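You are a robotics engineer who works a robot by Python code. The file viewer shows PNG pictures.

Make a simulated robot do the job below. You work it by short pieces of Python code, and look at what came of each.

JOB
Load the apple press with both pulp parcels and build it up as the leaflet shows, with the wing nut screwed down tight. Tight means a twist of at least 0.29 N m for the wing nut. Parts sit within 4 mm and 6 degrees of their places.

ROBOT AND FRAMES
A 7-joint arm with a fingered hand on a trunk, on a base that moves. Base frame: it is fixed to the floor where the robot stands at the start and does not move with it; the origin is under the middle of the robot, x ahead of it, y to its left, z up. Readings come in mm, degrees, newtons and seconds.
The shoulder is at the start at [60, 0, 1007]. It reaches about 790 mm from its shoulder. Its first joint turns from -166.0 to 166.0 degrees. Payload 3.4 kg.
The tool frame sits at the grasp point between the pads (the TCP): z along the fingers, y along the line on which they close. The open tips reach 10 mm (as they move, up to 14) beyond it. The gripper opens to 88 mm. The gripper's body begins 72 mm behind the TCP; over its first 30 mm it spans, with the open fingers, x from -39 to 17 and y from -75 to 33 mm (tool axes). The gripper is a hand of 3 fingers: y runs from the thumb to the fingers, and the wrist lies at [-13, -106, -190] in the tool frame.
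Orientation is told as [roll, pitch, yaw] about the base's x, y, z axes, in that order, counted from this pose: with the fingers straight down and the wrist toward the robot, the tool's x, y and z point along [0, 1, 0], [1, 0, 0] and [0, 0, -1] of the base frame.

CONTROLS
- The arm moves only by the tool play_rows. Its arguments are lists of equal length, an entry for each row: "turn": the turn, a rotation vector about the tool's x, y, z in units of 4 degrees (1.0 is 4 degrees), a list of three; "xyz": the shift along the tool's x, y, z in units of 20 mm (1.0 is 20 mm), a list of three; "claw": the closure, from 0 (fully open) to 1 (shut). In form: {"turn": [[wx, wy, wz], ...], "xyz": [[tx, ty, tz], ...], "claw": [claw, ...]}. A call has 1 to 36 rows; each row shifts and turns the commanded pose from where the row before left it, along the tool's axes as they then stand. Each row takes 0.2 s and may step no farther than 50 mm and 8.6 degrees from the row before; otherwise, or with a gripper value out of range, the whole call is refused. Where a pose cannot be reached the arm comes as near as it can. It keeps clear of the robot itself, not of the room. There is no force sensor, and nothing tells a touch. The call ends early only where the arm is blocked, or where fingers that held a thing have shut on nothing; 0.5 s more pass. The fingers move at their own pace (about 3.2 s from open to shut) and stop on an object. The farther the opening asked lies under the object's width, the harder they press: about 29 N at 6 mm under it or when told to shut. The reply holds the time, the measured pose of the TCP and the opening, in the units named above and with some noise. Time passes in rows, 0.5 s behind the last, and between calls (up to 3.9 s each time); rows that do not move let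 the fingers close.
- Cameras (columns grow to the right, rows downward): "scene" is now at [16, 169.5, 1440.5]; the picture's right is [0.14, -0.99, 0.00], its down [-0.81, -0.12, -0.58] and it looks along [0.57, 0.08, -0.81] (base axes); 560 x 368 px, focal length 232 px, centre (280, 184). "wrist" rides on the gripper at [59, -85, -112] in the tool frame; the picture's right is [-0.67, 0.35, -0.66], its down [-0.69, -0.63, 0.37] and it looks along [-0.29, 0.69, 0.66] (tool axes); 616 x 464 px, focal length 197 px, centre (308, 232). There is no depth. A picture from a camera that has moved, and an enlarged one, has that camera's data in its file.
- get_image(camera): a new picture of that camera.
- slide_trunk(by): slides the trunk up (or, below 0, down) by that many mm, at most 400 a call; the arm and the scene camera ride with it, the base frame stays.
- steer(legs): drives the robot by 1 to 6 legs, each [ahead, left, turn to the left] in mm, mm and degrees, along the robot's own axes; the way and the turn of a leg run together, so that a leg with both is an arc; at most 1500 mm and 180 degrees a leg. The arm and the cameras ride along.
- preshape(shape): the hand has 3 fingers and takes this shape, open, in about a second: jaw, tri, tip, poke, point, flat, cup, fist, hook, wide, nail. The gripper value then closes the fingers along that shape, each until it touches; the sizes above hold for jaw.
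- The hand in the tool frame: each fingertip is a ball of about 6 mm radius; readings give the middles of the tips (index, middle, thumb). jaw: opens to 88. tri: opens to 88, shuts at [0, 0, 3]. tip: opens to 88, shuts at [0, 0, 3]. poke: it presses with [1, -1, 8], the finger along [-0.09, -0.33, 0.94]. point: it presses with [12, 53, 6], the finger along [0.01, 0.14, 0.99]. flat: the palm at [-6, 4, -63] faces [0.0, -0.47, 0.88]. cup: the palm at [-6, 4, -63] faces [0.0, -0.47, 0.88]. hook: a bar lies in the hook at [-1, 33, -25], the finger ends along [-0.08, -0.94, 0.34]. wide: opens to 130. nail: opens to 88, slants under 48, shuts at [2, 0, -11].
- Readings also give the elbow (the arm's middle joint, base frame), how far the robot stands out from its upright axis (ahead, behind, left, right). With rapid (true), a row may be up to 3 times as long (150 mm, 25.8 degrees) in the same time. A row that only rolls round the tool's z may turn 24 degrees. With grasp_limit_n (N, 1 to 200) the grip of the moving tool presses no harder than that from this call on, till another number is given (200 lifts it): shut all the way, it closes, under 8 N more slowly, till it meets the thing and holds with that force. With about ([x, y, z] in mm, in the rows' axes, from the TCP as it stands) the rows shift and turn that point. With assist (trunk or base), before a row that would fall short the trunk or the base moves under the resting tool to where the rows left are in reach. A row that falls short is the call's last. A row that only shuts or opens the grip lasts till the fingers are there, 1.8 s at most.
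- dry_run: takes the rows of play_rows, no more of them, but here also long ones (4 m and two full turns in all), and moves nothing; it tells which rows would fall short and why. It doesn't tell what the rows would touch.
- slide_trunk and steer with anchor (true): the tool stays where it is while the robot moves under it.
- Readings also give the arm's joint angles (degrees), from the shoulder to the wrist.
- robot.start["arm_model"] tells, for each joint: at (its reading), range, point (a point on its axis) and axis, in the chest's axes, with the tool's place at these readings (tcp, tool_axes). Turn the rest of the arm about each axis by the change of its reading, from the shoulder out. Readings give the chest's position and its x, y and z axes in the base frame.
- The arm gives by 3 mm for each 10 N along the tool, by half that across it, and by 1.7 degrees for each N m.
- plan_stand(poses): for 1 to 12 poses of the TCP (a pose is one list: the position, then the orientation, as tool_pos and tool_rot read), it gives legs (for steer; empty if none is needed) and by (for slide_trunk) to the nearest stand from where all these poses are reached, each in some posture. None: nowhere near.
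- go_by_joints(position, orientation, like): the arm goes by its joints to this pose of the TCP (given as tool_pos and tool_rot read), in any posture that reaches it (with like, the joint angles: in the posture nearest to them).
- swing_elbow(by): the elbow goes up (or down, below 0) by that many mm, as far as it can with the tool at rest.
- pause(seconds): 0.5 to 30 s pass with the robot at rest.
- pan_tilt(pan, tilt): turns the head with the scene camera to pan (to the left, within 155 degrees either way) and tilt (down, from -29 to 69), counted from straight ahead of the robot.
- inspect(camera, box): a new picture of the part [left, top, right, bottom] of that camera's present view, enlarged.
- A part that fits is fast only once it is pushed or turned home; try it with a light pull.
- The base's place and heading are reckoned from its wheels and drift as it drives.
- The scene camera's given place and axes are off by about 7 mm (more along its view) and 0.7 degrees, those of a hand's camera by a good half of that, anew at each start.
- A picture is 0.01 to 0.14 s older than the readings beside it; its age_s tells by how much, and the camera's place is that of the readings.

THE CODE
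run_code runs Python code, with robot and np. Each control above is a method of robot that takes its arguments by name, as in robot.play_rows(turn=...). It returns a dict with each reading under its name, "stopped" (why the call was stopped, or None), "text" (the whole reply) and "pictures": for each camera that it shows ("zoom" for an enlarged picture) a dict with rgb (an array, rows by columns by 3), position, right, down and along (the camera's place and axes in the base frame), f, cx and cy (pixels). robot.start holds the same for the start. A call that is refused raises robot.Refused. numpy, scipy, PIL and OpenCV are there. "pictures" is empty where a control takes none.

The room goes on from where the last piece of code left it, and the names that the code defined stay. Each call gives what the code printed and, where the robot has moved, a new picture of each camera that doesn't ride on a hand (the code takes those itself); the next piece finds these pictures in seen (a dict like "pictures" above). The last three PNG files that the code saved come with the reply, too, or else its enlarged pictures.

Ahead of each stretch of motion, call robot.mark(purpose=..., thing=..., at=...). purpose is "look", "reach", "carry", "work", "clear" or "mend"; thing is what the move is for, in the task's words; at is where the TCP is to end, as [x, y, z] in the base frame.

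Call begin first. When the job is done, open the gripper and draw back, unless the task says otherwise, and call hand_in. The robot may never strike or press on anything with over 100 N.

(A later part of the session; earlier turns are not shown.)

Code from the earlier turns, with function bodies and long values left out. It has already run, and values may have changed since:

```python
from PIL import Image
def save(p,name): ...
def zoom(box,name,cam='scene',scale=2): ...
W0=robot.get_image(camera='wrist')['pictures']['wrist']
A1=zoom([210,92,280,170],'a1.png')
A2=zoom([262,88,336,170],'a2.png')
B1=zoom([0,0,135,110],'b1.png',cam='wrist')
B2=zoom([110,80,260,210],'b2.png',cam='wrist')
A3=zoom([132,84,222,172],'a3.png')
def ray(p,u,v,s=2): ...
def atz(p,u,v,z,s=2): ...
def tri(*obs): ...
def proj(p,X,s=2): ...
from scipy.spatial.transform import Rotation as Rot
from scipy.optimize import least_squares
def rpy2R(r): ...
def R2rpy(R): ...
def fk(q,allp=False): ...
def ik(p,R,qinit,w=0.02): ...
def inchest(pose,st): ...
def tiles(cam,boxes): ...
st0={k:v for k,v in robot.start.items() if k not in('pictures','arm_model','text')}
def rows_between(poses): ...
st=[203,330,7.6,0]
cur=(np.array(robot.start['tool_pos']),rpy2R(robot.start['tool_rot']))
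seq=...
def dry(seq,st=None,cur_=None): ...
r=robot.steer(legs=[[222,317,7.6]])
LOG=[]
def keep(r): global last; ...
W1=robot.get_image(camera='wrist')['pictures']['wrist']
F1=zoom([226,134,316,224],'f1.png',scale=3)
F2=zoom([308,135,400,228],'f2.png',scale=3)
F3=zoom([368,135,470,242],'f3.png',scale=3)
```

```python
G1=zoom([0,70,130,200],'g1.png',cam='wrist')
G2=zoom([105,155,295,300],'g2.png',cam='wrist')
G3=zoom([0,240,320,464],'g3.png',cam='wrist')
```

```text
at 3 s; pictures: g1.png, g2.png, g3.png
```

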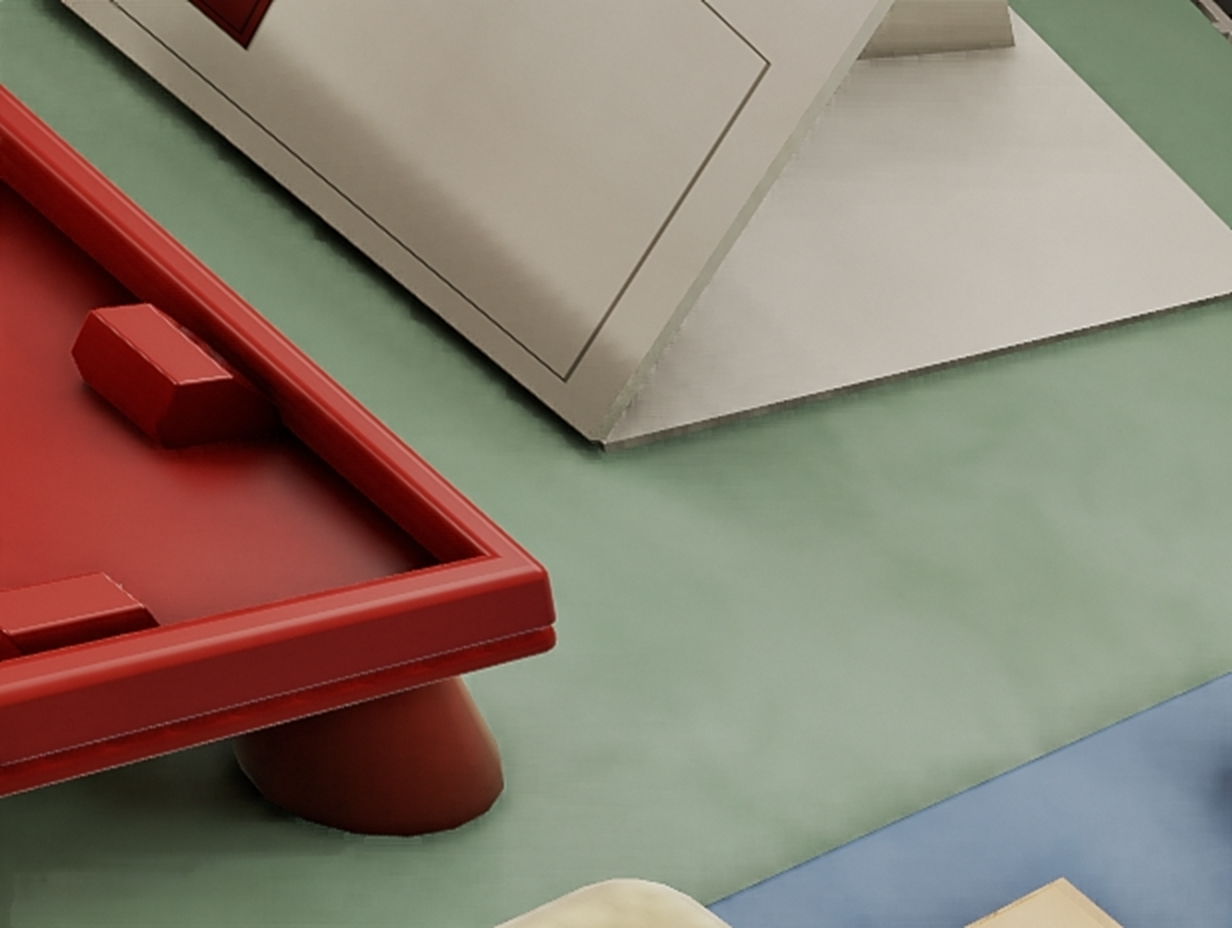

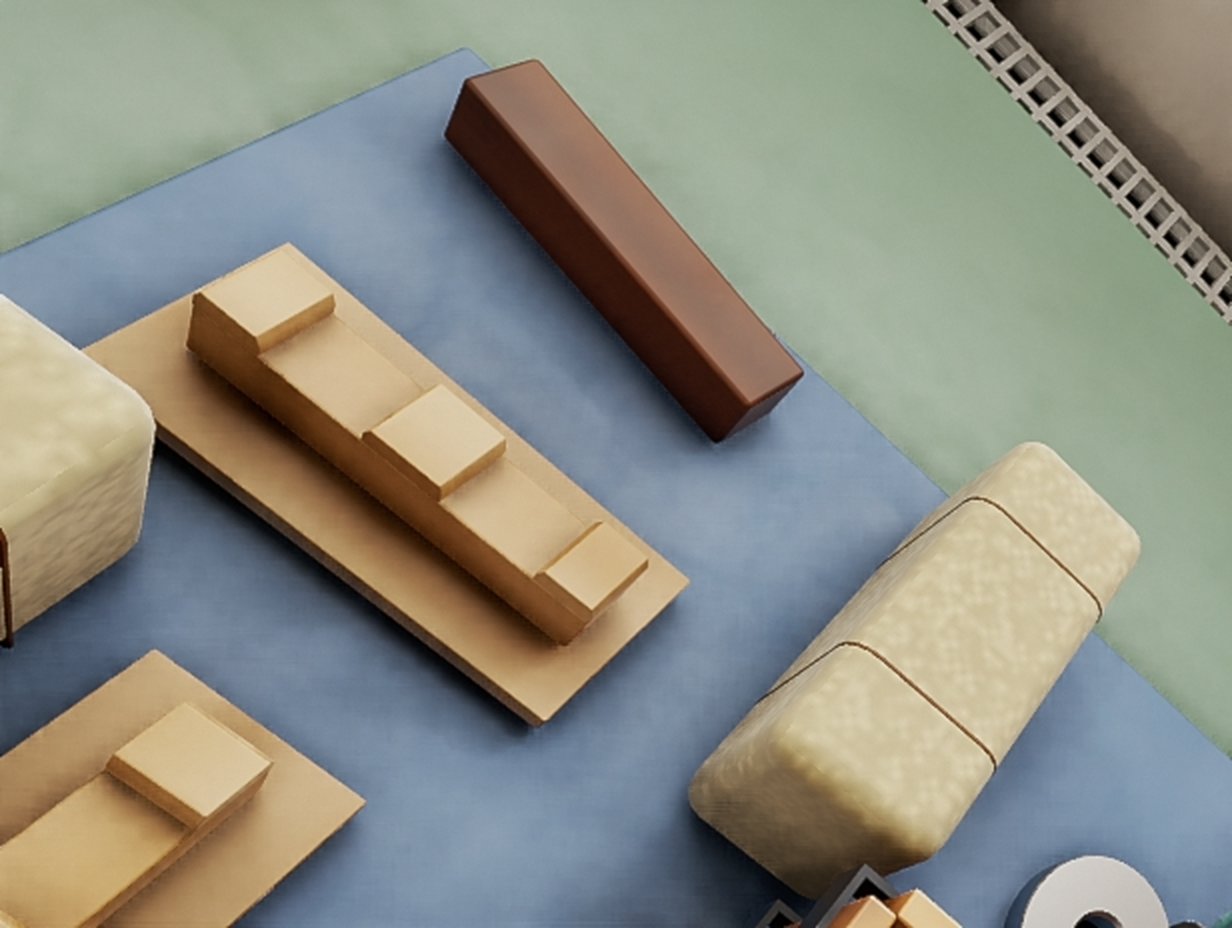

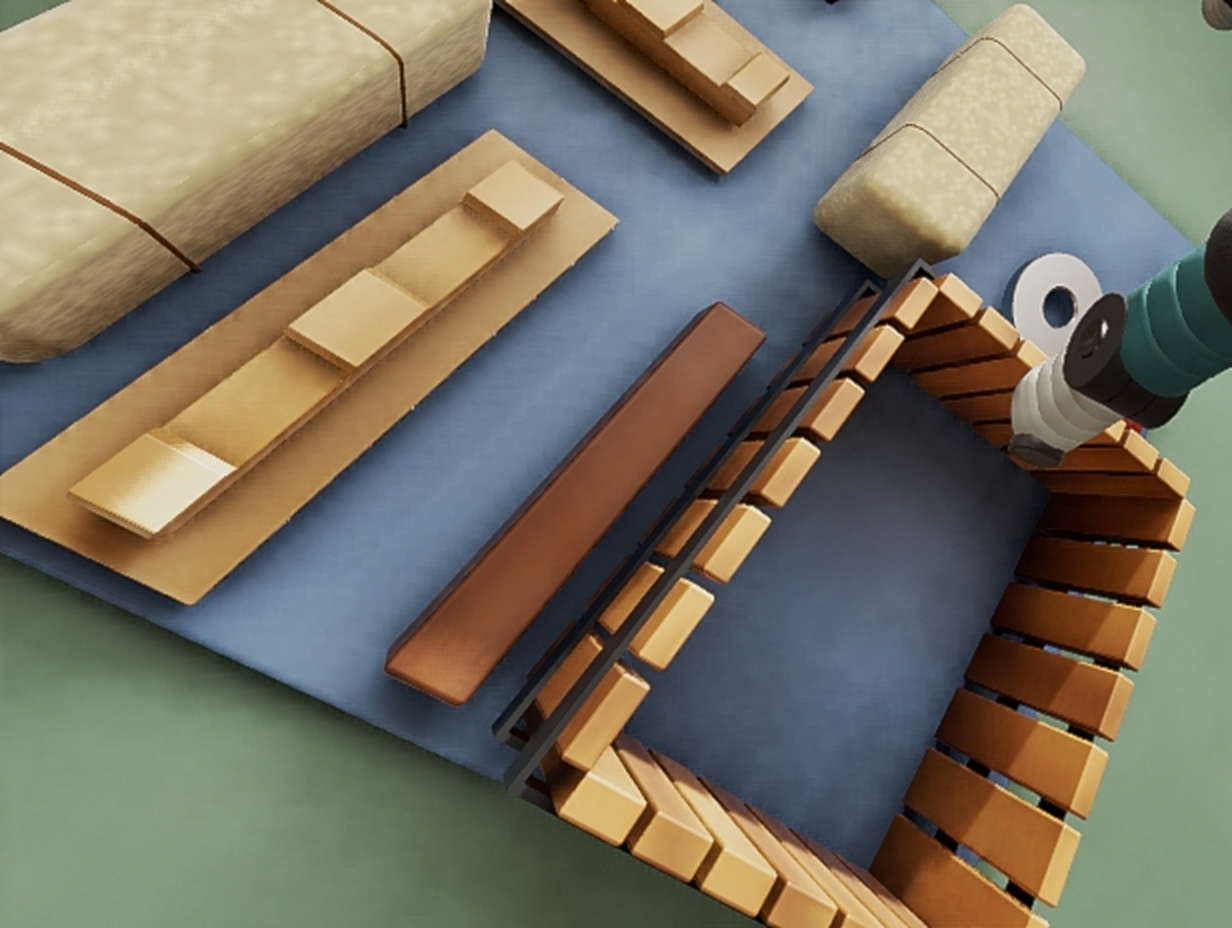

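```python
OBS=[]  # (pic, cam, stand, name, u, v, sigma px) in picture px
def add(p,cam,s,d,stand=1,sig=0.7):
    for n,(u,v) in d.items(): OBS.append((p,cam,stand,n,u/s,v/s,sig))
add(F2,'s',3,{'b1p_FL':(722,589),'b1p_FR':(918,609),'b1p_NL':(724,1001),'b1p_NR':(944,1030),'b1t_fFL':(812,565),'b1t_fFR':(888,572),'b1t_mFL':(817,704),'b1t_mFR':(895,711),'b1t_mNR':(897,773),'b1t_mNL':(817,765),'b1t_nNL':(823,917),'b1t_nNR':(907,926),
 'b2p_FL':(512,316),'b2p_NR':(962,510),'b2t_rFR':(947,339),'b2t_rNR':(950,393),'b2t_mFL':(723,314),'b2t_mFR':(791,320),'b2t_mNR':(792,374),'b2t_mNL':(722,369),'b2t_lFL':(566,297),'b2t_lFR':(618,302),'b2t_lNR':(617,355),'b2t_lNL':(564,350),
 'k2_FL':(508,76),'k2_FR':(885,156),'k2_NR':(877,207),'k2_NL':(494,127),'m_k2NL':(481,188),'m_k2NR':(852,268),'k1_FL':(1113,616),'k1_FR':(1199,625),'k1_NR':(1251,1011),'k1_NL':(1156,1002),'m_FL':(418,121),'h_FL':(1328,398),'m_NL':(351,998)})
add(G3,'w',2,{'b1p_NR':(193,604),'b1t_mFL':(364,269),'b1t_mFR':(426,307),'b1t_mNR':(355,366),'b1t_mNL':(288,327),'b1t_nNL':(68,492),'b1t_nNR':(153,534),'k1_FL':(720,301),'k1_FR':(767,336),'k1_NR':(462,706),'k1_NL':(385,668),'bk_FL':(938,290),'bk_FR':(1183,498)})
add(G2,'w',2,{'b1p_FL':(156,649),'b1p_FR':(366,801),'b1t_fFL':(187,702),'b1t_fFR':(272,762),'b2p_FL':(289,242),'b2p_FR':(690,580),'b2p_NR':(541,722),'b2t_rFR':(648,562),'b2t_rNR':(592,611),'b2t_mFL':(440,384),'b2t_mFR':(506,440),'b2t_mNR':(440,486),'b2t_mNL':(372,431),'b2t_lFL':(282,248),'b2t_lFR':(332,293),'b2t_lNR':(255,338),'b2t_lNL':(199,292),'k2_FL':(538,58),'k2_FR':(804,372),'k2_NR':(750,406),'k2_NL':(467,79),'m_k2NL':(444,135),'m_k2NR':(717,443),'m_FL':(467,47),'h_FL':(866,864)})
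add(A1,'s',2,{'b1p_NL':(508,618),'b1p_NR':(649,623),'b1p_FR':(675,387),'b1p_FL':(545,384),'b1t_fFL':(574,348),'b1t_fFR':(625,349),'b1t_mFL':(562,425),'b1t_mFR':(613,427),'b1t_mNR':(610,459),'b1t_mNL':(558,457),'b1t_nNL':(546,543),'b1t_nNR':(600,545),'b2p_FR':(724,245),'b2p_NR':(716,329),'b2t_rFR':(692,213),'b2t_rNR':(689,246),'b2t_mFL':(541,210),'b2t_mFR':(589,211),'b2t_mNR':(585,243),'b2t_mNL':(536,242),'k2_FL':(432,89),'k2_FR':(684,115),'k2_NR':(673,143),'k2_NL':(419,118),'k1_FL':(783,368),'k1_FR':(840,369),'k1_NR':(831,579),'k1_NL':(768,578),'m_FL':(395,134),'m_NL':(273,649)},stand=0)
add(B1,'w',2,{'b2t_rFR':(889,167),'b2t_rNR':(797,167),'k2_FR':(1163,184),'k2_NR':(1076,173),'h_NL':(98,376),'bk_FL':(1139,324),'h2_NL':(209,710),'b1t_fFR':(300,45)},stand=0,sig=1.2)
add(B2,'w',2,{'m_NR':(418,860),'m_FR':(1046,376),'h_NR':(338,508),'h2_NR':(310,660),'bk_NR':(340,402),'bk_FR':(795,218)},stand=0)
add(A2,'s',2,{'m_NR':(831,672),'m_FR':(768,179),'h_NR':(777,506),'h_NL':(360,488),'h2_NL':(361,584),'h2_NR':(757,600),'bk_FL':(405,212),'bk_NR':(756,460),'bk_FR':(739,223),'bk_NL':(388,446)},stand=0)
add(F3,'s',3,{'h_NL':(654,795),'bk_NL':(714,744),'bk_FL':(654,342),'bk_FR':(1143,410),'bk_NR':(1271,830),'m_NR':(1224,1063),'h_NR':(1285,890),'h2_NR':(1162,974),'h2_NL':(577,884)})
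add(F1,'s',3,{'rim_iFR':(1290,318),'lug_FL':(1097,304),'lug_FR':(1150,311),'lug_NR':(1147,331),'lug_NL':(1094,323),'rim_NL':(379,793),'rim_NR':(1205,940),'rim_FR':(1311,308),'rim_FL':(598,199),'rib_NL':(632,511),'rib_FL':(641,477),'rib_FR':(1117,549),'rib_NR':(1112,587),'sp_top':(861,77)})
add(G1,'w',2,{'rim_iFR':(499,556),'lug_FL':(151,303),'lug_FR':(233,376),'lug_NR':(176,384),'lug_NL':(93,310)},sig=1.2)
add(A3,'s',2,{'rim_iFR':(830,253),'rim_NL':(249,531),'rim_NR':(735,561),'rim_FR':(844,248),'rim_FL':(427,227),'rib_NL':(419,380),'rib_FL':(427,362),'rib_FR':(706,375),'rib_NR':(700,394),'sp_top':(410,48)},stand=0)
GRP={'b1p':'bp','b2p':'bp','b1t':'bt','b2t':'bt','k1':'k','k2':'k','m':'m','h':'h','h2':'h2','bk':'bk','rim':'rim','rib':'rib','lug':'lug'}
CAL={'s':np.zeros(6),'w':np.zeros(6),'o':np.zeros(3)}
def cal(p,cam,stand=1,C=None):
    C=C or CAL;c=C[cam]
    M=np.array([p['right'],p['down'],p['along']]).T
    pos=p['position']+M@c[:3];M=M@Rot.from_rotvec(np.radians(c[3:])).as_matrix()
    if stand==0:
        Rz=Rot.from_rotvec([0,0,np.radians(C['o'][2])]).as_matrix();pos=Rz@pos+np.r_[C['o'][:2],0];M=Rz@M
    return dict(p,position=pos,right=M[:,0],down=M[:,1],along=M[:,2])
PTS={}
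def BA(verbose=True):
    global CAL,PTS
    from collections import Counter
    cnt=Counter(o[3] for o in OBS);names=[n for n in cnt if cnt[n]>1];idx={n:i for i,n in enumerate(names)}
    ob=[o for o in OBS if o[3] in idx]
    X0=np.array([tri(*[(cal(o[0],o[1],o[2]),o[4]*2,o[5]*2) for o in ob if o[3]==n])[0] for n in names])
    pics={}
    for o in ob: pics.setdefault(id(o[0]),[]).append(o)
    pl=[(v[0][0],v[0][1],v[0][2],np.array([idx[o[3]] for o in v]),np.array([o[4:6] for o in v]),np.array([o[6] for o in v])) for v in pics.values()]
    gs={}
    for n in names:
        g=GRP.get(n.split('_')[0])
        if g: gs.setdefault(g,[]).append(idx[n])
    def f(x):
        C={'s':x[:6],'w':x[6:12],'o':x[12:15]};X=x[15:].reshape(-1,3);res=[]
        for p,cam,stn,ii,uv,sg in pl: res.append(((proj(cal(p,cam,stn,C),X[ii],1)-uv)/sg[:,None]).ravel())
        for ii in gs.values(): res.append((X[ii,2]-X[ii,2].mean())/0.3)
        res.append(x[:15]/np.array([4,4,6,.45,.45,.45,2.3,2.3,3.5,.25,.25,.25,6,6,.5]))
        for fn in EXTRA: res.append(fn(C))
        return np.concatenate(res)
    s=least_squares(f,np.r_[CAL['s'],CAL['w'],CAL['o'],X0.ravel()],loss='soft_l1',f_scale=2)
    CAL={'s':s.x[:6],'w':s.x[6:12],'o':s.x[12:15]};PTS=dict(zip(names,s.x[15:].reshape(-1,3)))
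    sd=np.sqrt(np.diag(np.linalg.inv(s.jac.T@s.jac)))
    with np.printoptions(precision=2): print(CAL);print('sd',sd[:15],'pt sd',sd[15:].reshape(-1,3).mean(0),'rms',np.sqrt(np.mean(s.fun**2)).round(2))
    k=0
    for p,cam,stn,ii,uv,sg in pl:
        for i in ii:
            e=s.fun[k:k+2];k+=2
            if np.linalg.norm(e)>2.5: print('  out',names[i],cam,stn,e)
    if verbose:
        for n in sorted(names): print(n,PTS[n],end='; ')
EXTRA=[]
BA()
```

```text
{'s': array([-9.6 , -4.15,  8.71, -0.44,  0.35,  0.05]), 'w': array([ 1.16,  2.58, -0.78,  0.3 ,  0.1 , -0.23]), 'o': array([ 2.53, -1.84,  0.24])}
sd [3.86 2.79 4.89 0.09 0.15 0.19 2.27 2.55 3.39 0.16 0.15 0.16 2.71 4.12 0.05] pt sd [3.62 3.14 4.95] rms 0.62
  out bk_FR w 0 [-2.8  0.2]
b1p_FL [692.8 417.6 798.5]; b1p_FR [699.4 363.8 798.6]; b1p_NL [563.1 402.2 798.5]; b1p_NR [569.4 347.7 798.4]; b1t_fFL [683.6 399.  829.1]; b1t_fFR [686.  379.5 829.2]; b1t_mFL [639.2 394.  829.1]; b1t_mFR [641.7 374.4 829.1]; b1t_mNL [620.2 391.6 829.2]; b1t_mNR [622.7 372.  829.3]; b1t_nNL [576.  386.  829.1]; b1t_nNR [578.3 366.2 829.2]; b2p_FL [776.7 490.6 798.5]; b2p_FR [792.9 360.7 798.5]; b2p_NR [738.2 354.  798.5]; b2t_lFL [761.1 477.3 829.1]; b2t_lFR [762.4 463.1 829.2]; b2t_lNL [740.9 474.7 829.1]; b2t_lNR [742.6 460.4 829.2]; b2t_mFL [766.1 433.  829.2]; b2t_mFR [768.6 413.4 829.2]; b2t_mNL [746.6 430.4 829. ]; b2t_mNR [749.  411.3 829.1]; b2t_rFR [773.6 369.2 829.3]; b2t_rNR [754.3 367.1 829.1]; bk_FL [731.8 270.5 887.6]; bk_FR [745.5 132.9 887.5]; bk_NL [594.7 258.  887.6]; bk_NR [607.3 121.1 887.9]; h2_NL [584.1 267.  821.6]; h2_NR [598.5 110.4 821.5]; h_FL [740.9 281.1 873.6]; h_NL [584.5 267.4 873.7]; h_NR [598.7 110.7 873.9]; k1_FL [698.5 316.1 816.6]; k1_FR [701.2 293.3 816.6]; k1_NL [581.8 301.8 816.6]; k1_NR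 [584.6 278.8 816.7]; k2_FL [859.4 508.  816.6]; k2_FR [856.7 390.2 816.6]; k2_NL [836.9 508.4 816.5]; k2_NR [834.7 390.5 816.5]; lug_FL [712.4 605.  849.3]; lug_FR [713.2 591.  849.5]; lug_NL [705.9 604.3 849.3]; lug_NR [706.5 590.3 849.5]; m_FL [863.4 532.5 786.3]; m_FR [914.2 113.4 786.4]; m_NL [544.5 493.8 786.3]; m_NR [596.1  74.4 786.4]; m_k2NL [837.4 508.9 786.5]; m_k2NR [835.7 390.7 786.4]; rib_FL [618.9 704.3 853.8]; rib_FR [629.4 580.1 853.8]; rib_NL [607.7 702.9 853.8]; rib_NR [617.5 578.5 853.7]; rim_FL [712.3 749.4 849.4]; rim_FR [726.5 549.1 849.5]; rim_NL [513.9 735.5 849.5]; rim_NR [528.3 533.5 849.3]; rim_iFR [722.3 554.  849.4]; sp_top [ 618.2  641.2 1013.2];
at 3 s; pictures: none, as the robot has not moved
```

```python
from PIL import ImageDraw
# camera-in-tool transform from the start reading(s)
def camM(p): return np.array([p['right'],p['down'],p['along']]).T
def toolcam(p,rd):
    R=rpy2R(rd['tool_rot']);return R.T@(p['position']-np.array(rd['tool_pos'])),R.T@camM(p)
with np.printoptions(precision=3): print(toolcam(W0,st0),toolcam(W1,last))
def tipsW(rd): return np.array(rd['tool_pos'])+np.array(rd['fingertips'])@rpy2R(rd['tool_rot']).T
def overlay(p,cam,name,balls=(),segs=(),s=2,stand=1,r=6.3):
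    im=Image.fromarray(p['rgb']);im=im.resize((int(im.width*s),int(im.height*s)),Image.LANCZOS);d=ImageDraw.Draw(im);c=cal(p,cam,stand)
    for X in balls:
        v=X-c['position'];v/=np.linalg.norm(v);a=np.cross(v,[0,0,1.]);a/=np.linalg.norm(a);b=np.cross(v,a)
        t=np.linspace(0,2*np.pi,40);uv=proj(c,X+r*(np.outer(np.cos(t),a)+np.outer(np.sin(t),b)),s);d.line([tuple(x) for x in uv],fill=(255,0,255),width=1)
        u=proj(c,X,s);d.ellipse([u[0]-2,u[1]-2,u[0]+2,u[1]+2],fill=(255,0,255))
    for S in segs:
        S=np.array(S,float)
        if ((S-c['position'])@c['along']).min()<5: continue
        d.line([tuple(x) for x in proj(c,S,s)],fill=(0,255,255),width=1)
    im.save(name)
rd1=dict(last)
H1=robot.inspect(camera='wrist',box=[245,200,385,350])['pictures']['zoom']
H2=robot.inspect(camera='scene',box=[400,98,460,154])['pictures']['zoom']
overlay(H1,'w','o1.png',tipsW(last));overlay(H2,'s','o2.png',tipsW(last))
print(proj(cal(H1,'w'),tipsW(last)),proj(cal(H2,'s'),tipsW(last)))
```

```text
(array([  59.2,  -85.7, -110.6]), array([[-0.669, -0.686, -0.285],
       [ 0.348, -0.629,  0.695],
       [-0.656,  0.366,  0.66 ]])) (array([  59.005,  -86.513, -111.003]), array([[-0.67 , -0.686, -0.285],
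       [ 0.348, -0.629,  0.695],
       [-0.655,  0.367,  0.66 ]]))
[[626.1 148.5]
 [682.  200.4]
 [333.  791.7]] [[352.  245.1]
 [417.4 247. ]
 [488.  605.5]]
at 3 s; pictures: o1.png, o2.png
```

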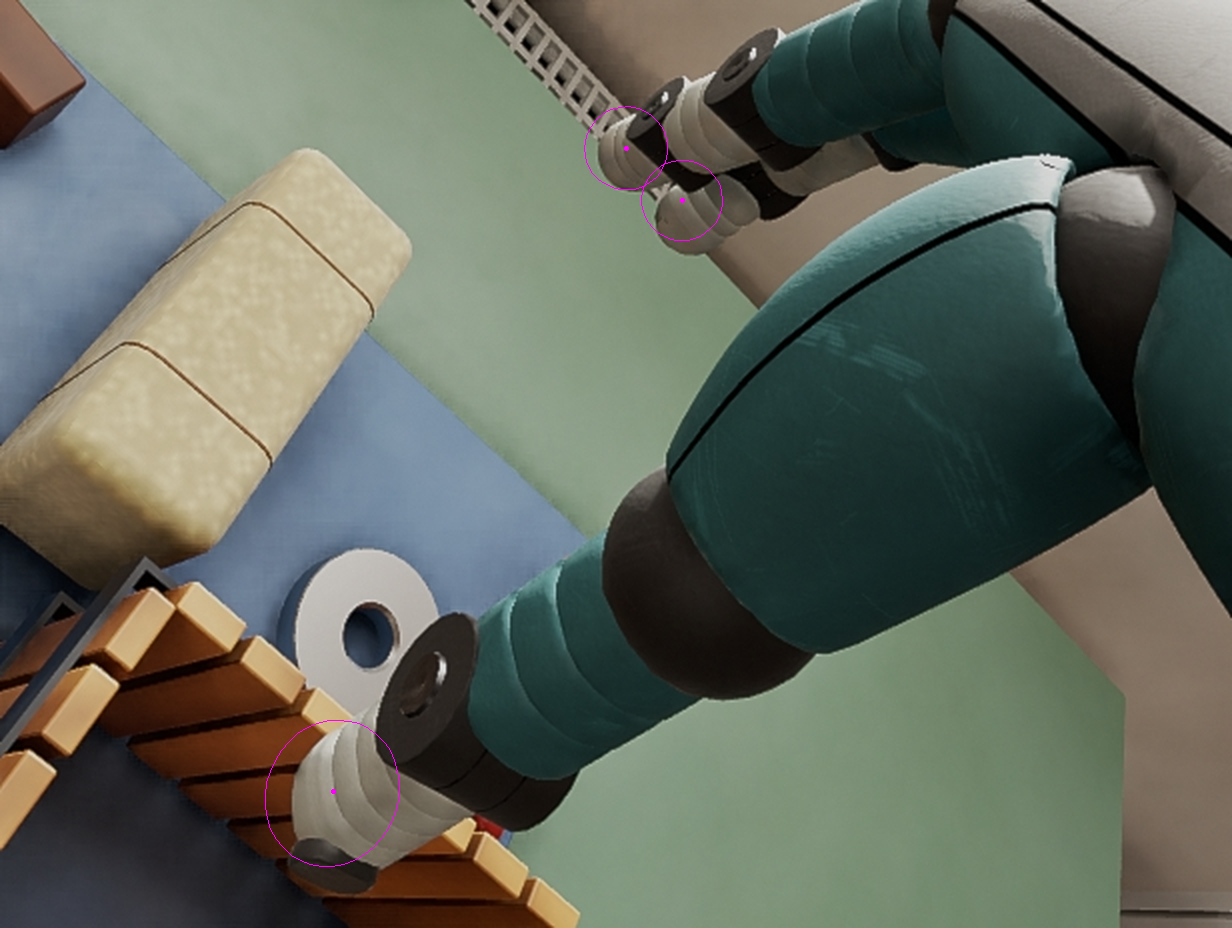

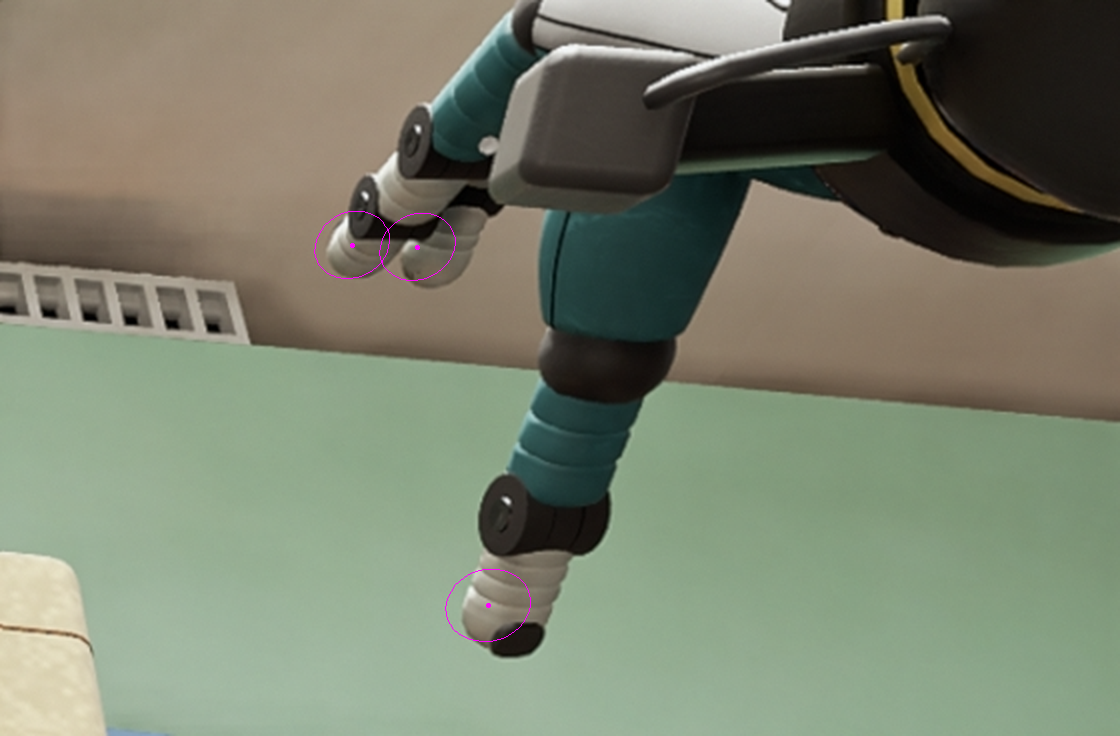

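```python
def addtips(p,cam,rd,uvs,s=2,sig=1.0):
    T=tipsW(rd)
    def fn(C):
        out=[]
        for X,uv in zip(T,uvs):
            if uv is None: continue
            o,d=ray(cal(p,cam,1,C),uv[0],uv[1],s);out.append(np.cross(d,X-o)/sig)
        return np.concatenate(out)
    EXTRA.append(fn)
addtips(H1,'w',rd1,[(635,153),(691,217),(355,805)]);addtips(H2,'s',rd1,[(356,250),(431,257),(503,612)])
BA()
def Rz(a): return Rot.from_euler('z',a,degrees=True).as_matrix()
def boxsegs(c,size,R):
    h=np.array(size)/2;S=[]
    for ax in range(3):
        o=[i for i in range(3) if i!=ax]
        for s1 in(-1,1):
            for s2 in(-1,1):
                a=np.zeros(3);a[o[0]]=s1*h[o[0]];a[o[1]]=s2*h[o[1]];b=a.copy();a[ax]=-h[ax];b[ax]=h[ax];S.append([c+R@a,c+R@b])
    return S
def raybox(o,d,c,size,R,rr):
    # least signed distance of a ray to a rounded box
    ol=R.T@(o-c);dl=R.T@d;t0=-ol@dl;t=t0+np.linspace(-100,100,801);Q=np.abs(ol+np.outer(t,dl))-(np.array(size)/2-rr)
    return (np.linalg.norm(np.maximum(Q,0),axis=1)+np.minimum(Q.max(1),0)-rr).min()
SIL1=[(F2,'s',1,3,[(540,377),(650,385),(697,480),(709,690),(690,830),(665,890),(610,916),(510,908),(459,780),(459,600),(475,480),(490,420)]),
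 (A1,'s',0,2,[(380,238),(450,239),(337,293),(320,400),(322,510),(335,555),(380,586),(450,587),(486,520),(498,430),(490,300)]),
 (G3,'w',1,2,[(120,320),(300,198),(440,102)]),(G2,'w',1,2,[(40,322),(110,372),(150,480)]),(W1,'w',1,2,[(40,445),(140,398)])]
SIL2=[(F2,'s',1,3,[(1170,51),(1270,61),(1319,140),(1350,300),(1130,526),(1210,534),(1080,420),(1063,275),(1080,150),(1105,100),(1290,478)]),
 (A1,'s',0,2,[(840,17),(900,18),(808,65),(802,150),(932,70),(802,270),(840,331)]),
 (G2,'w',1,2,[(1075,472),(1115,513),(1075,655),(975,795),(740,848),(790,883),(735,725),(830,622),(930,512),(995,465)])]
def fitparcels():
    zm=PTS['m_FL'][2]
    def f(x):
        res=[]
        for S,k in((SIL1,0),(SIL2,3)):
            for p,cam,stn,s,uvs in S:
                c=cal(p,cam,stn)
                for u,v in uvs: res.append(raybox(*ray(c,u,v,s),np.r_[x[k:k+2],zm+x[8]/2],x[6:9],Rz(x[k+2]),x[9]))
        return np.r_[res,(x[9]-7)/2]
    s=least_squares(f,[635,455,8,815,298,8,125,54,85,7],diff_step=1e-4);print('\n',s.x,np.abs(s.fun).max(),s.fun.std());return s.x
PF=fitparcels()
zm=PTS['m_FL'][2]
overlay(F2,'s','o1.png',segs=boxsegs(np.r_[PF[:2],zm+PF[8]/2],PF[6:9],Rz(PF[2]))+boxsegs(np.r_[PF[3:5],zm+PF[8]/2],PF[6:9],Rz(PF[5])))
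Z1=zoom([245,126,281,158],'o2.png',scale=2)
```

```text
{'s': array([-10.74,  -5.5 ,  10.07,  -0.45,   0.35,   0.04]), 'w': array([-0.1 ,  0.76, -2.02,  0.32,  0.1 , -0.23]), 'o': array([ 3.28, -0.24,  0.24])}
sd [3.25 1.87 4.27 0.09 0.13 0.18 0.61 0.67 1.82 0.15 0.14 0.14 2.49 3.64 0.05] pt sd [2.05 1.64 3.39] rms 0.62
  out bk_FR w 0 [-2.8  0.2]
b1p_FL [692.  419.7 801. ]; b1p_FR [698.6 366.2 801. ]; b1p_NL [562.9 404.4 800.9]; b1p_NR [569.2 350.1 800.9]; b1t_fFL [682.9 401.2 831.5]; b1t_fFR [685.3 381.8 831.5]; b1t_mFL [638.6 396.2 831.5]; b1t_mFR [641.2 376.7 831.5]; b1t_mNL [619.8 393.9 831.5]; b1t_mNR [622.2 374.3 831.6]; b1t_nNL [575.7 388.3 831.4]; b1t_nNR [578.1 368.5 831.5]; b2p_FL [775.5 492.4 800.9]; b2p_FR [791.6 363.2 800.9]; b2p_NR [737.2 356.4 800.9]; b2t_lFL [760.  479.1 831.4]; b2t_lFR [761.2 465.  831.6]; b2t_lNL [739.9 476.6 831.4]; b2t_lNR [741.5 462.3 831.5]; b2t_mFL [765.  435.  831.6]; b2t_mFR [767.4 415.6 831.6]; b2t_mNL [745.5 432.5 831.4]; b2t_mNR [748.  413.5 831.5]; b2t_rFR [772.5 371.6 831.6]; b2t_rNR [753.2 369.4 831.4]; bk_FL [730.8 273.3 889.7]; bk_FR [744.5 136.4 889.5]; bk_NL [594.4 260.8 889.7]; bk_NR [607.  124.6 889.9]; h2_NL [583.9 269.7 823.9]; h2_NR [598.2 113.9 823.9]; h_FL [739.9 283.9 875.7]; h_NL [584.2 270.2 875.9]; h_NR [598.5 114.2 876. ]; k1_FL [697.7 318.7 818.9]; k1_FR [700.4 296.  819. ]; k1_NL [581.5 304.5 819. ]; k1_NR [584.4 281.5 819.1]; k2_FL [857.8 509.7 818.9]; k2_FR [855.1 392.5 819. ]; k2_NL [835.3 510.1 818.9]; k2_NR [833.2 392.8 818.9]; lug_FL [711.5 606.2 851.5]; lug_FR [712.3 592.3 851.7]; lug_NL [705.  605.5 851.5]; lug_NR [705.6 591.7 851.7]; m_FL [861.8 534.1 788.8]; m_FR [912.4 117.  789. ]; m_NL [544.4 495.5 788.8]; m_NR [595.8  78.1 788.9]; m_k2NL [835.9 510.6 789. ]; m_k2NR [834.2 393.  789. ]; rib_FL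 [618.4 705.2 856. ]; rib_FR [628.9 581.5 856. ]; rib_NL [607.2 703.8 856. ]; rib_NR [617.  579.9 855.9]; rim_FL [711.4 750.  851.6]; rim_FR [725.6 550.7 851.7]; rim_NL [513.9 736.1 851.7]; rim_NR [528.3 535.1 851.5]; rim_iFR [721.3 555.5 851.6]; sp_top [ 617.7  642.3 1014.7]; 
 [642.8 458.9   8.9 816.4 301.6   6.6 127.3  53.5  76.    8. ] 2.1967946364567412 0.610496391498094
at 3 s; pictures: o1.png, o2.png
```

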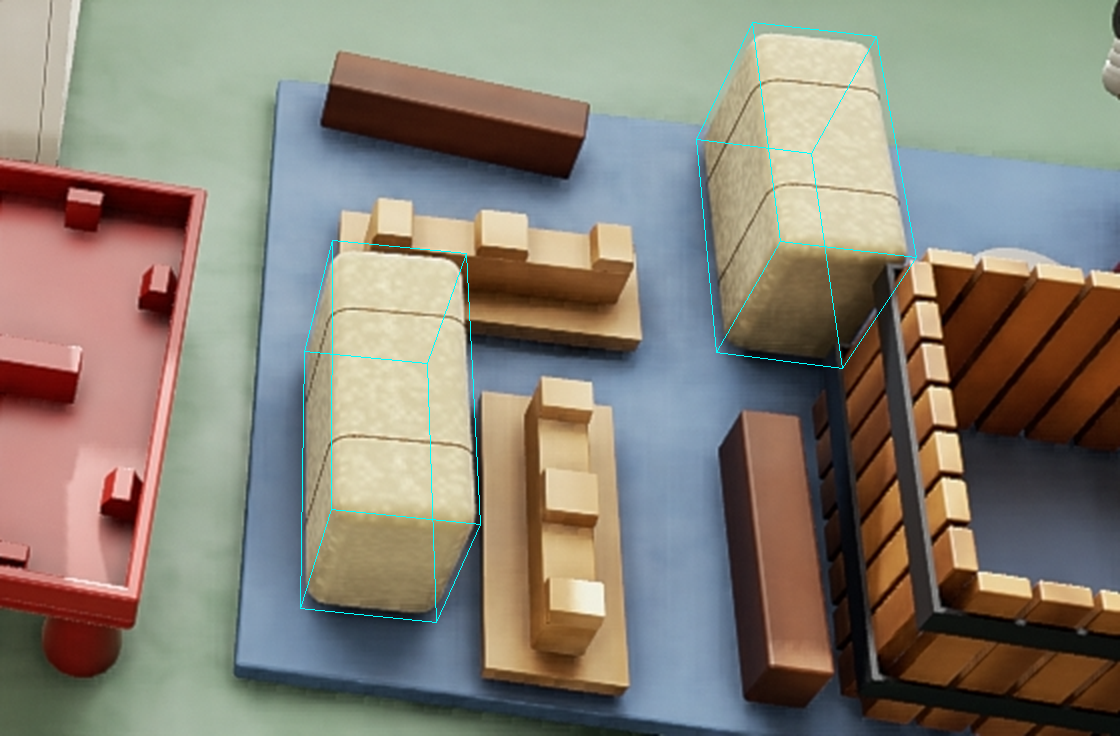

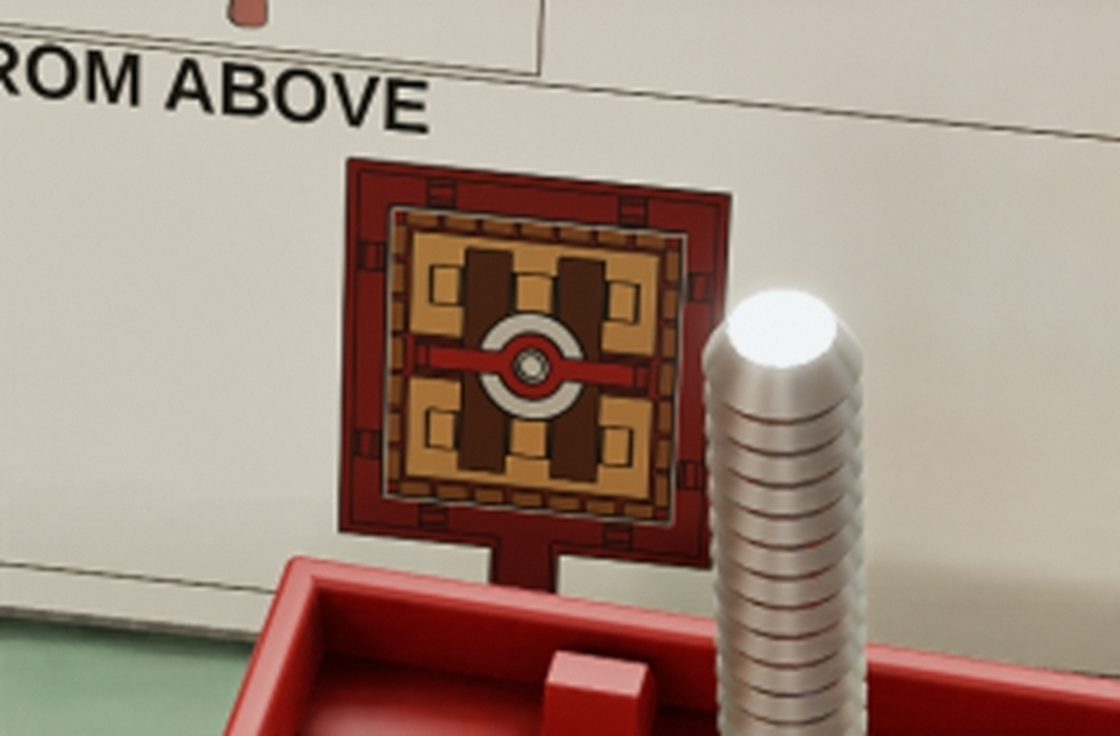

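```python
import cv2
Hh=cv2.getPerspectiveTransform(np.float32([(347,156),(732,193),(713,569),(338,531)]),np.float32([(100,100),(100,-100),(-100,-100),(-100,100)]))
pp=np.float32([(414,231),(660,254),(656,356),(411,333),(409,377),(654,400),(651,500),(406,476),(466,248),(513,252),(505,472),(459,468),(559,257),(606,262),(598,481),(551,477),(531,366)])
print(cv2.perspectiveTransform(pp[None],Hh)[0].T)
from scipy.spatial.transform import Slerp
from scipy.ndimage import gaussian_filter1d
def pose(xyz,rpy): return (np.array(xyz,float),rpy2R(rpy))
def plan(wps,start=None,vmax=45.,amax=14.,blend=14.,vend=None):
    """wps: list of (pos,R); returns poses of rows along a blended path"""
    W=[start or CMD]+list(wps);P_=np.array([w[0] for w in W]);Rs=Rot.from_matrix(np.array([w[1] for w in W]))
    K=50/8.6
    L=[max(np.linalg.norm(P_[i+1]-P_[i]),K*np.degrees((Rs[i].inv()*Rs[i+1]).magnitude()),1e-3) for i in range(len(W)-1)]
    S=np.r_[0,np.cumsum(L)];n=max(int(S[-1]*2),8);s=np.linspace(0,S[-1],n)
    Pd=np.array([np.interp(s,S,P_[:,k]) for k in range(3)]).T;Q=Slerp(S,Rs)(s).as_quat()
    for i in range(1,n):
        if Q[i]@Q[i-1]<0: Q[i]*=-1
    if len(W)>2 and blend>0:
        A=np.c_[Pd,Q];sg=blend/(s[1]-s[0]);m=min(int(4*sg)+1,n-1)
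        A=np.r_[2*A[0]-A[m:0:-1],A,2*A[-1]-A[-2:-m-2:-1]];A=gaussian_filter1d(A,sg,axis=0,mode='nearest',radius=m)[m:m+n];Pd=A[:,:3];Q=A[:,3:]
    Rd=Rot.from_quat(Q)
    d=np.maximum(np.linalg.norm(np.diff(Pd,axis=0),axis=1),K*np.degrees((Rd[:-1].inv()*Rd[1:]).magnitude()))+1e-9
    s=np.r_[0,np.cumsum(d)];sm=(s[1:]+s[:-1])/2
    v=np.minimum(vmax,np.minimum(np.sqrt(2*amax*sm+4),np.sqrt(2*(vend or amax)*(s[-1]-sm)+1)))
    t=np.r_[0,np.cumsum(d/v)];N=int(np.ceil(t[-1]));si=np.interp(np.linspace(0,t[-1],N+1)[1:],t,s)
    Ro=Slerp(s,Rd)(np.clip(si,0,s[-1])).as_matrix()
    out=[(np.array([np.interp(x,s,Pd[:,k]) for k in range(3)]),Ro[i]) for i,x in enumerate(si)];out[-1]=W[-1]
    return out
CLAW=0.
def cl(w): return float(np.clip(1-w/88,0,1))
def short(r):
    print('stopped' ,r['stopped'],'t',r['time_s'],'pos',r['tool_pos'],'rot',r['tool_rot'],'w',r['gripper_width'],'tips',r['fingertips'],'q',r['joint angles'],'chest z',r['chest position'][2])
    known=('time_s','tool_pos','tool_rot','gripper_width','shape','fingertips','joint angles','elbow','trunk travel','robot x','stands out','chest','head pan')
    for l in r['text'].split('\n'):
        if not l.startswith(known): print('   >>',l)
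def play(rows,claw=None,**kw):
    global CMD,CLAW
    n=len(rows)
    if claw is None: c=[CLAW]*n
    elif np.isscalar(claw): c=[float(claw)]*n
    else: c=[float(x) for x in claw]
    for i in range(0,n,36):
        T,X=rows_between([CMD]+rows[i:i+36])
        r=robot.play_rows(turn=T,xyz=X,claw=c[i:i+36],**kw);CMD=rows[i:i+36][-1];CLAW=c[i:i+36][-1];keep(r);short(r)
        print('   cmd',CMD[0],R2rpy(CMD[1]),'err',np.array(r['tool_pos'])-CMD[0],'rows',len(T))
        if r['stopped']: raise RuntimeError(r['stopped'])
    return r
def check(rows):
    k=max(1,int(np.ceil(len(rows)/35)));rr=rows[::-1][::k][::-1]
    T,X=rows_between([CMD]+rr);t=robot.dry_run(turn=T,xyz=X,claw=[CLAW]*len(T))['text'];ok=t.startswith('every row is in reach')
    print(len(rows),'rows:',t.split('\n')[0] if ok else t);return ok
def grip(claw,n=1,**kw): return play([CMD]*n,claw,**kw)
def wrist(name='w.png'):
    p=robot.get_image(camera='wrist')['pictures']['wrist'];Image.fromarray(p['rgb']).resize((1232,928),Image.LANCZOS).save(name);TC.append(toolcam(p,last));return p
TC=[toolcam(W0,st0),toolcam(W1,rd1)]
CMD=pose([712.2,294.7,1054.0],[0,0,7.5])
def parcel_grasp(c,yaw,off=23,depth=17,roll=15):
    R=rpy2R([roll,0,yaw]);xh=rpy2R([0,0,yaw])[:,0]
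    return (np.r_[c[:2],zm+PF[8]-depth]-off*xh,R)
g=parcel_grasp(PF[:2],PF[2]+90);print(g[0])
rows=plan([(g[0]+[0,0,62],g[1])])
if check(rows):
    robot.mark(purpose='reach',thing='first pulp parcel',at=g[0].tolist())
    play(rows,cl(76));W2=wrist();print(TC[-1][0])
```

```text
[[ 64.3  64.8  11.1  10.5 -13.  -12.4 -66.  -66.4  58.1  58.4 -58.9 -59.2  58.1  57.9 -58.7 -59.1  -0.8]
 [ 64.  -64.4 -64.7  64.1  64.4 -64.7 -65.6  64.5  36.6  12.   12.1  36.5 -12.  -36.5 -37.2 -12.3   0.4]]
[665.5 462.4 847.8]
15 rows: every row is in reach
stopped None t 6.1 pos [665.4, 462.2, 910.2] rot [15.0, 0.2, 98.6] w 76.5 tips [[5.3, 43.9, 3.0], [-8.6, 44.1, 3.5], [0.2, -44.2, 3.0]] q [-10.5, 38.3, -20.9, 79.1, 46.5, 89.0, -105.9] chest z 1007.4
   >> joints allow a turn about the tool's z of: [210.0, -40.0]
   cmd [665.5 462.4 909.8] [15.   0.  98.9] err [-0.1 -0.2  0.4] rows 15
[  59.5  -86.2 -111.8]
at 6 s; pictures: scene, w.png
```

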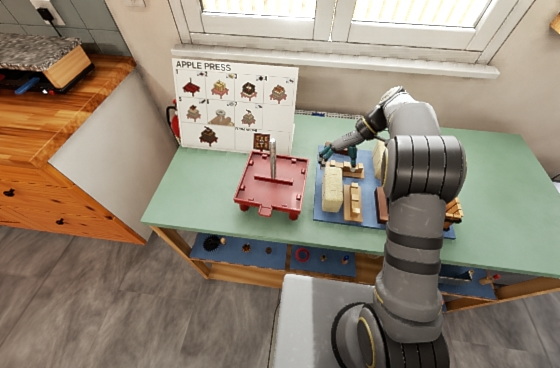

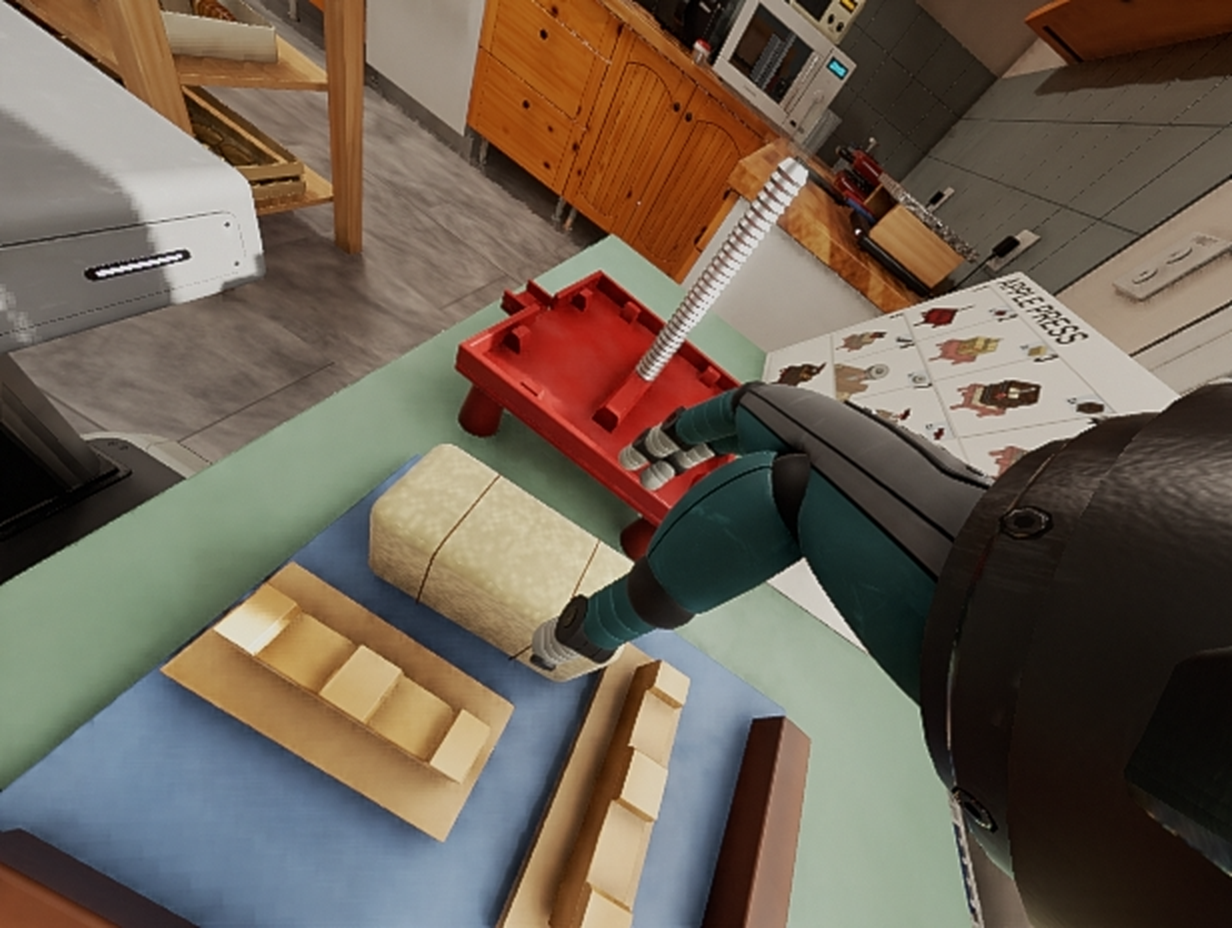

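```python
rd2=dict(last)
I1=zoom([220,125,360,230],'g1.png',cam='wrist')
I2=zoom([70,270,410,464],'g2.png',cam='wrist')
I3=zoom([335,65,438,142],'g3.png',cam='wrist')
for p,ns in ((I1,['rim_NL','rim_NR','rib_NR','rib_FR']),(I2,['b1p_NL','b1p_NR','b1p_FL','b1p_FR','b1t_mNL','b1t_mNR','b1t_mFL','b1t_mFR','b1t_fFL','b1t_fFR','b1t_nNL','b1t_nNR','b2t_lNL','b2t_lNR','b2t_lFL','b2t_lFR','b2t_mNL','b2t_mNR','b2t_mFL','b2t_mFR','k2_NL','k2_FL','m_k2NL']),(I3,['sp_top'])):
    print({n:tuple(np.round(proj(cal(p,'w'),PTS[n])).astype(int).tolist()) for n in ns})
```

```text
{'rim_NL': (705, 108), 'rim_NR': (76, 450), 'rib_NR': (715, 703), 'rib_FR': (776, 748)}
{'b1p_NL': (269, 271), 'b1p_NR': (23, 473), 'b1p_FL': (671, 536), 'b1p_FR': (539, 784), 'b1t_mNL': (392, 424), 'b1t_mNR': (312, 514), 'b1t_mFL': (463, 470), 'b1t_mFR': (392, 563), 'b1t_fFL': (625, 576), 'b1t_fFR': (569, 676), 'b1t_nNL': (218, 314), 'b1t_nNR': (118, 396), 'b2t_lNL': (938, 449), 'b2t_lNR': (923, 496), 'b2t_lFL': (990, 485), 'b2t_lFR': (977, 532), 'b2t_mNL': (888, 613), 'b2t_mNR': (861, 701), 'b2t_mFL': (948, 651), 'b2t_mFR': (924, 744), 'k2_NL': (1161, 550), 'k2_FL': (1210, 593), 'm_k2NL': (1103, 555)}
{'sp_top': (749, 220)}
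at 6 s; pictures: g1.png, g2.png, g3.png
```

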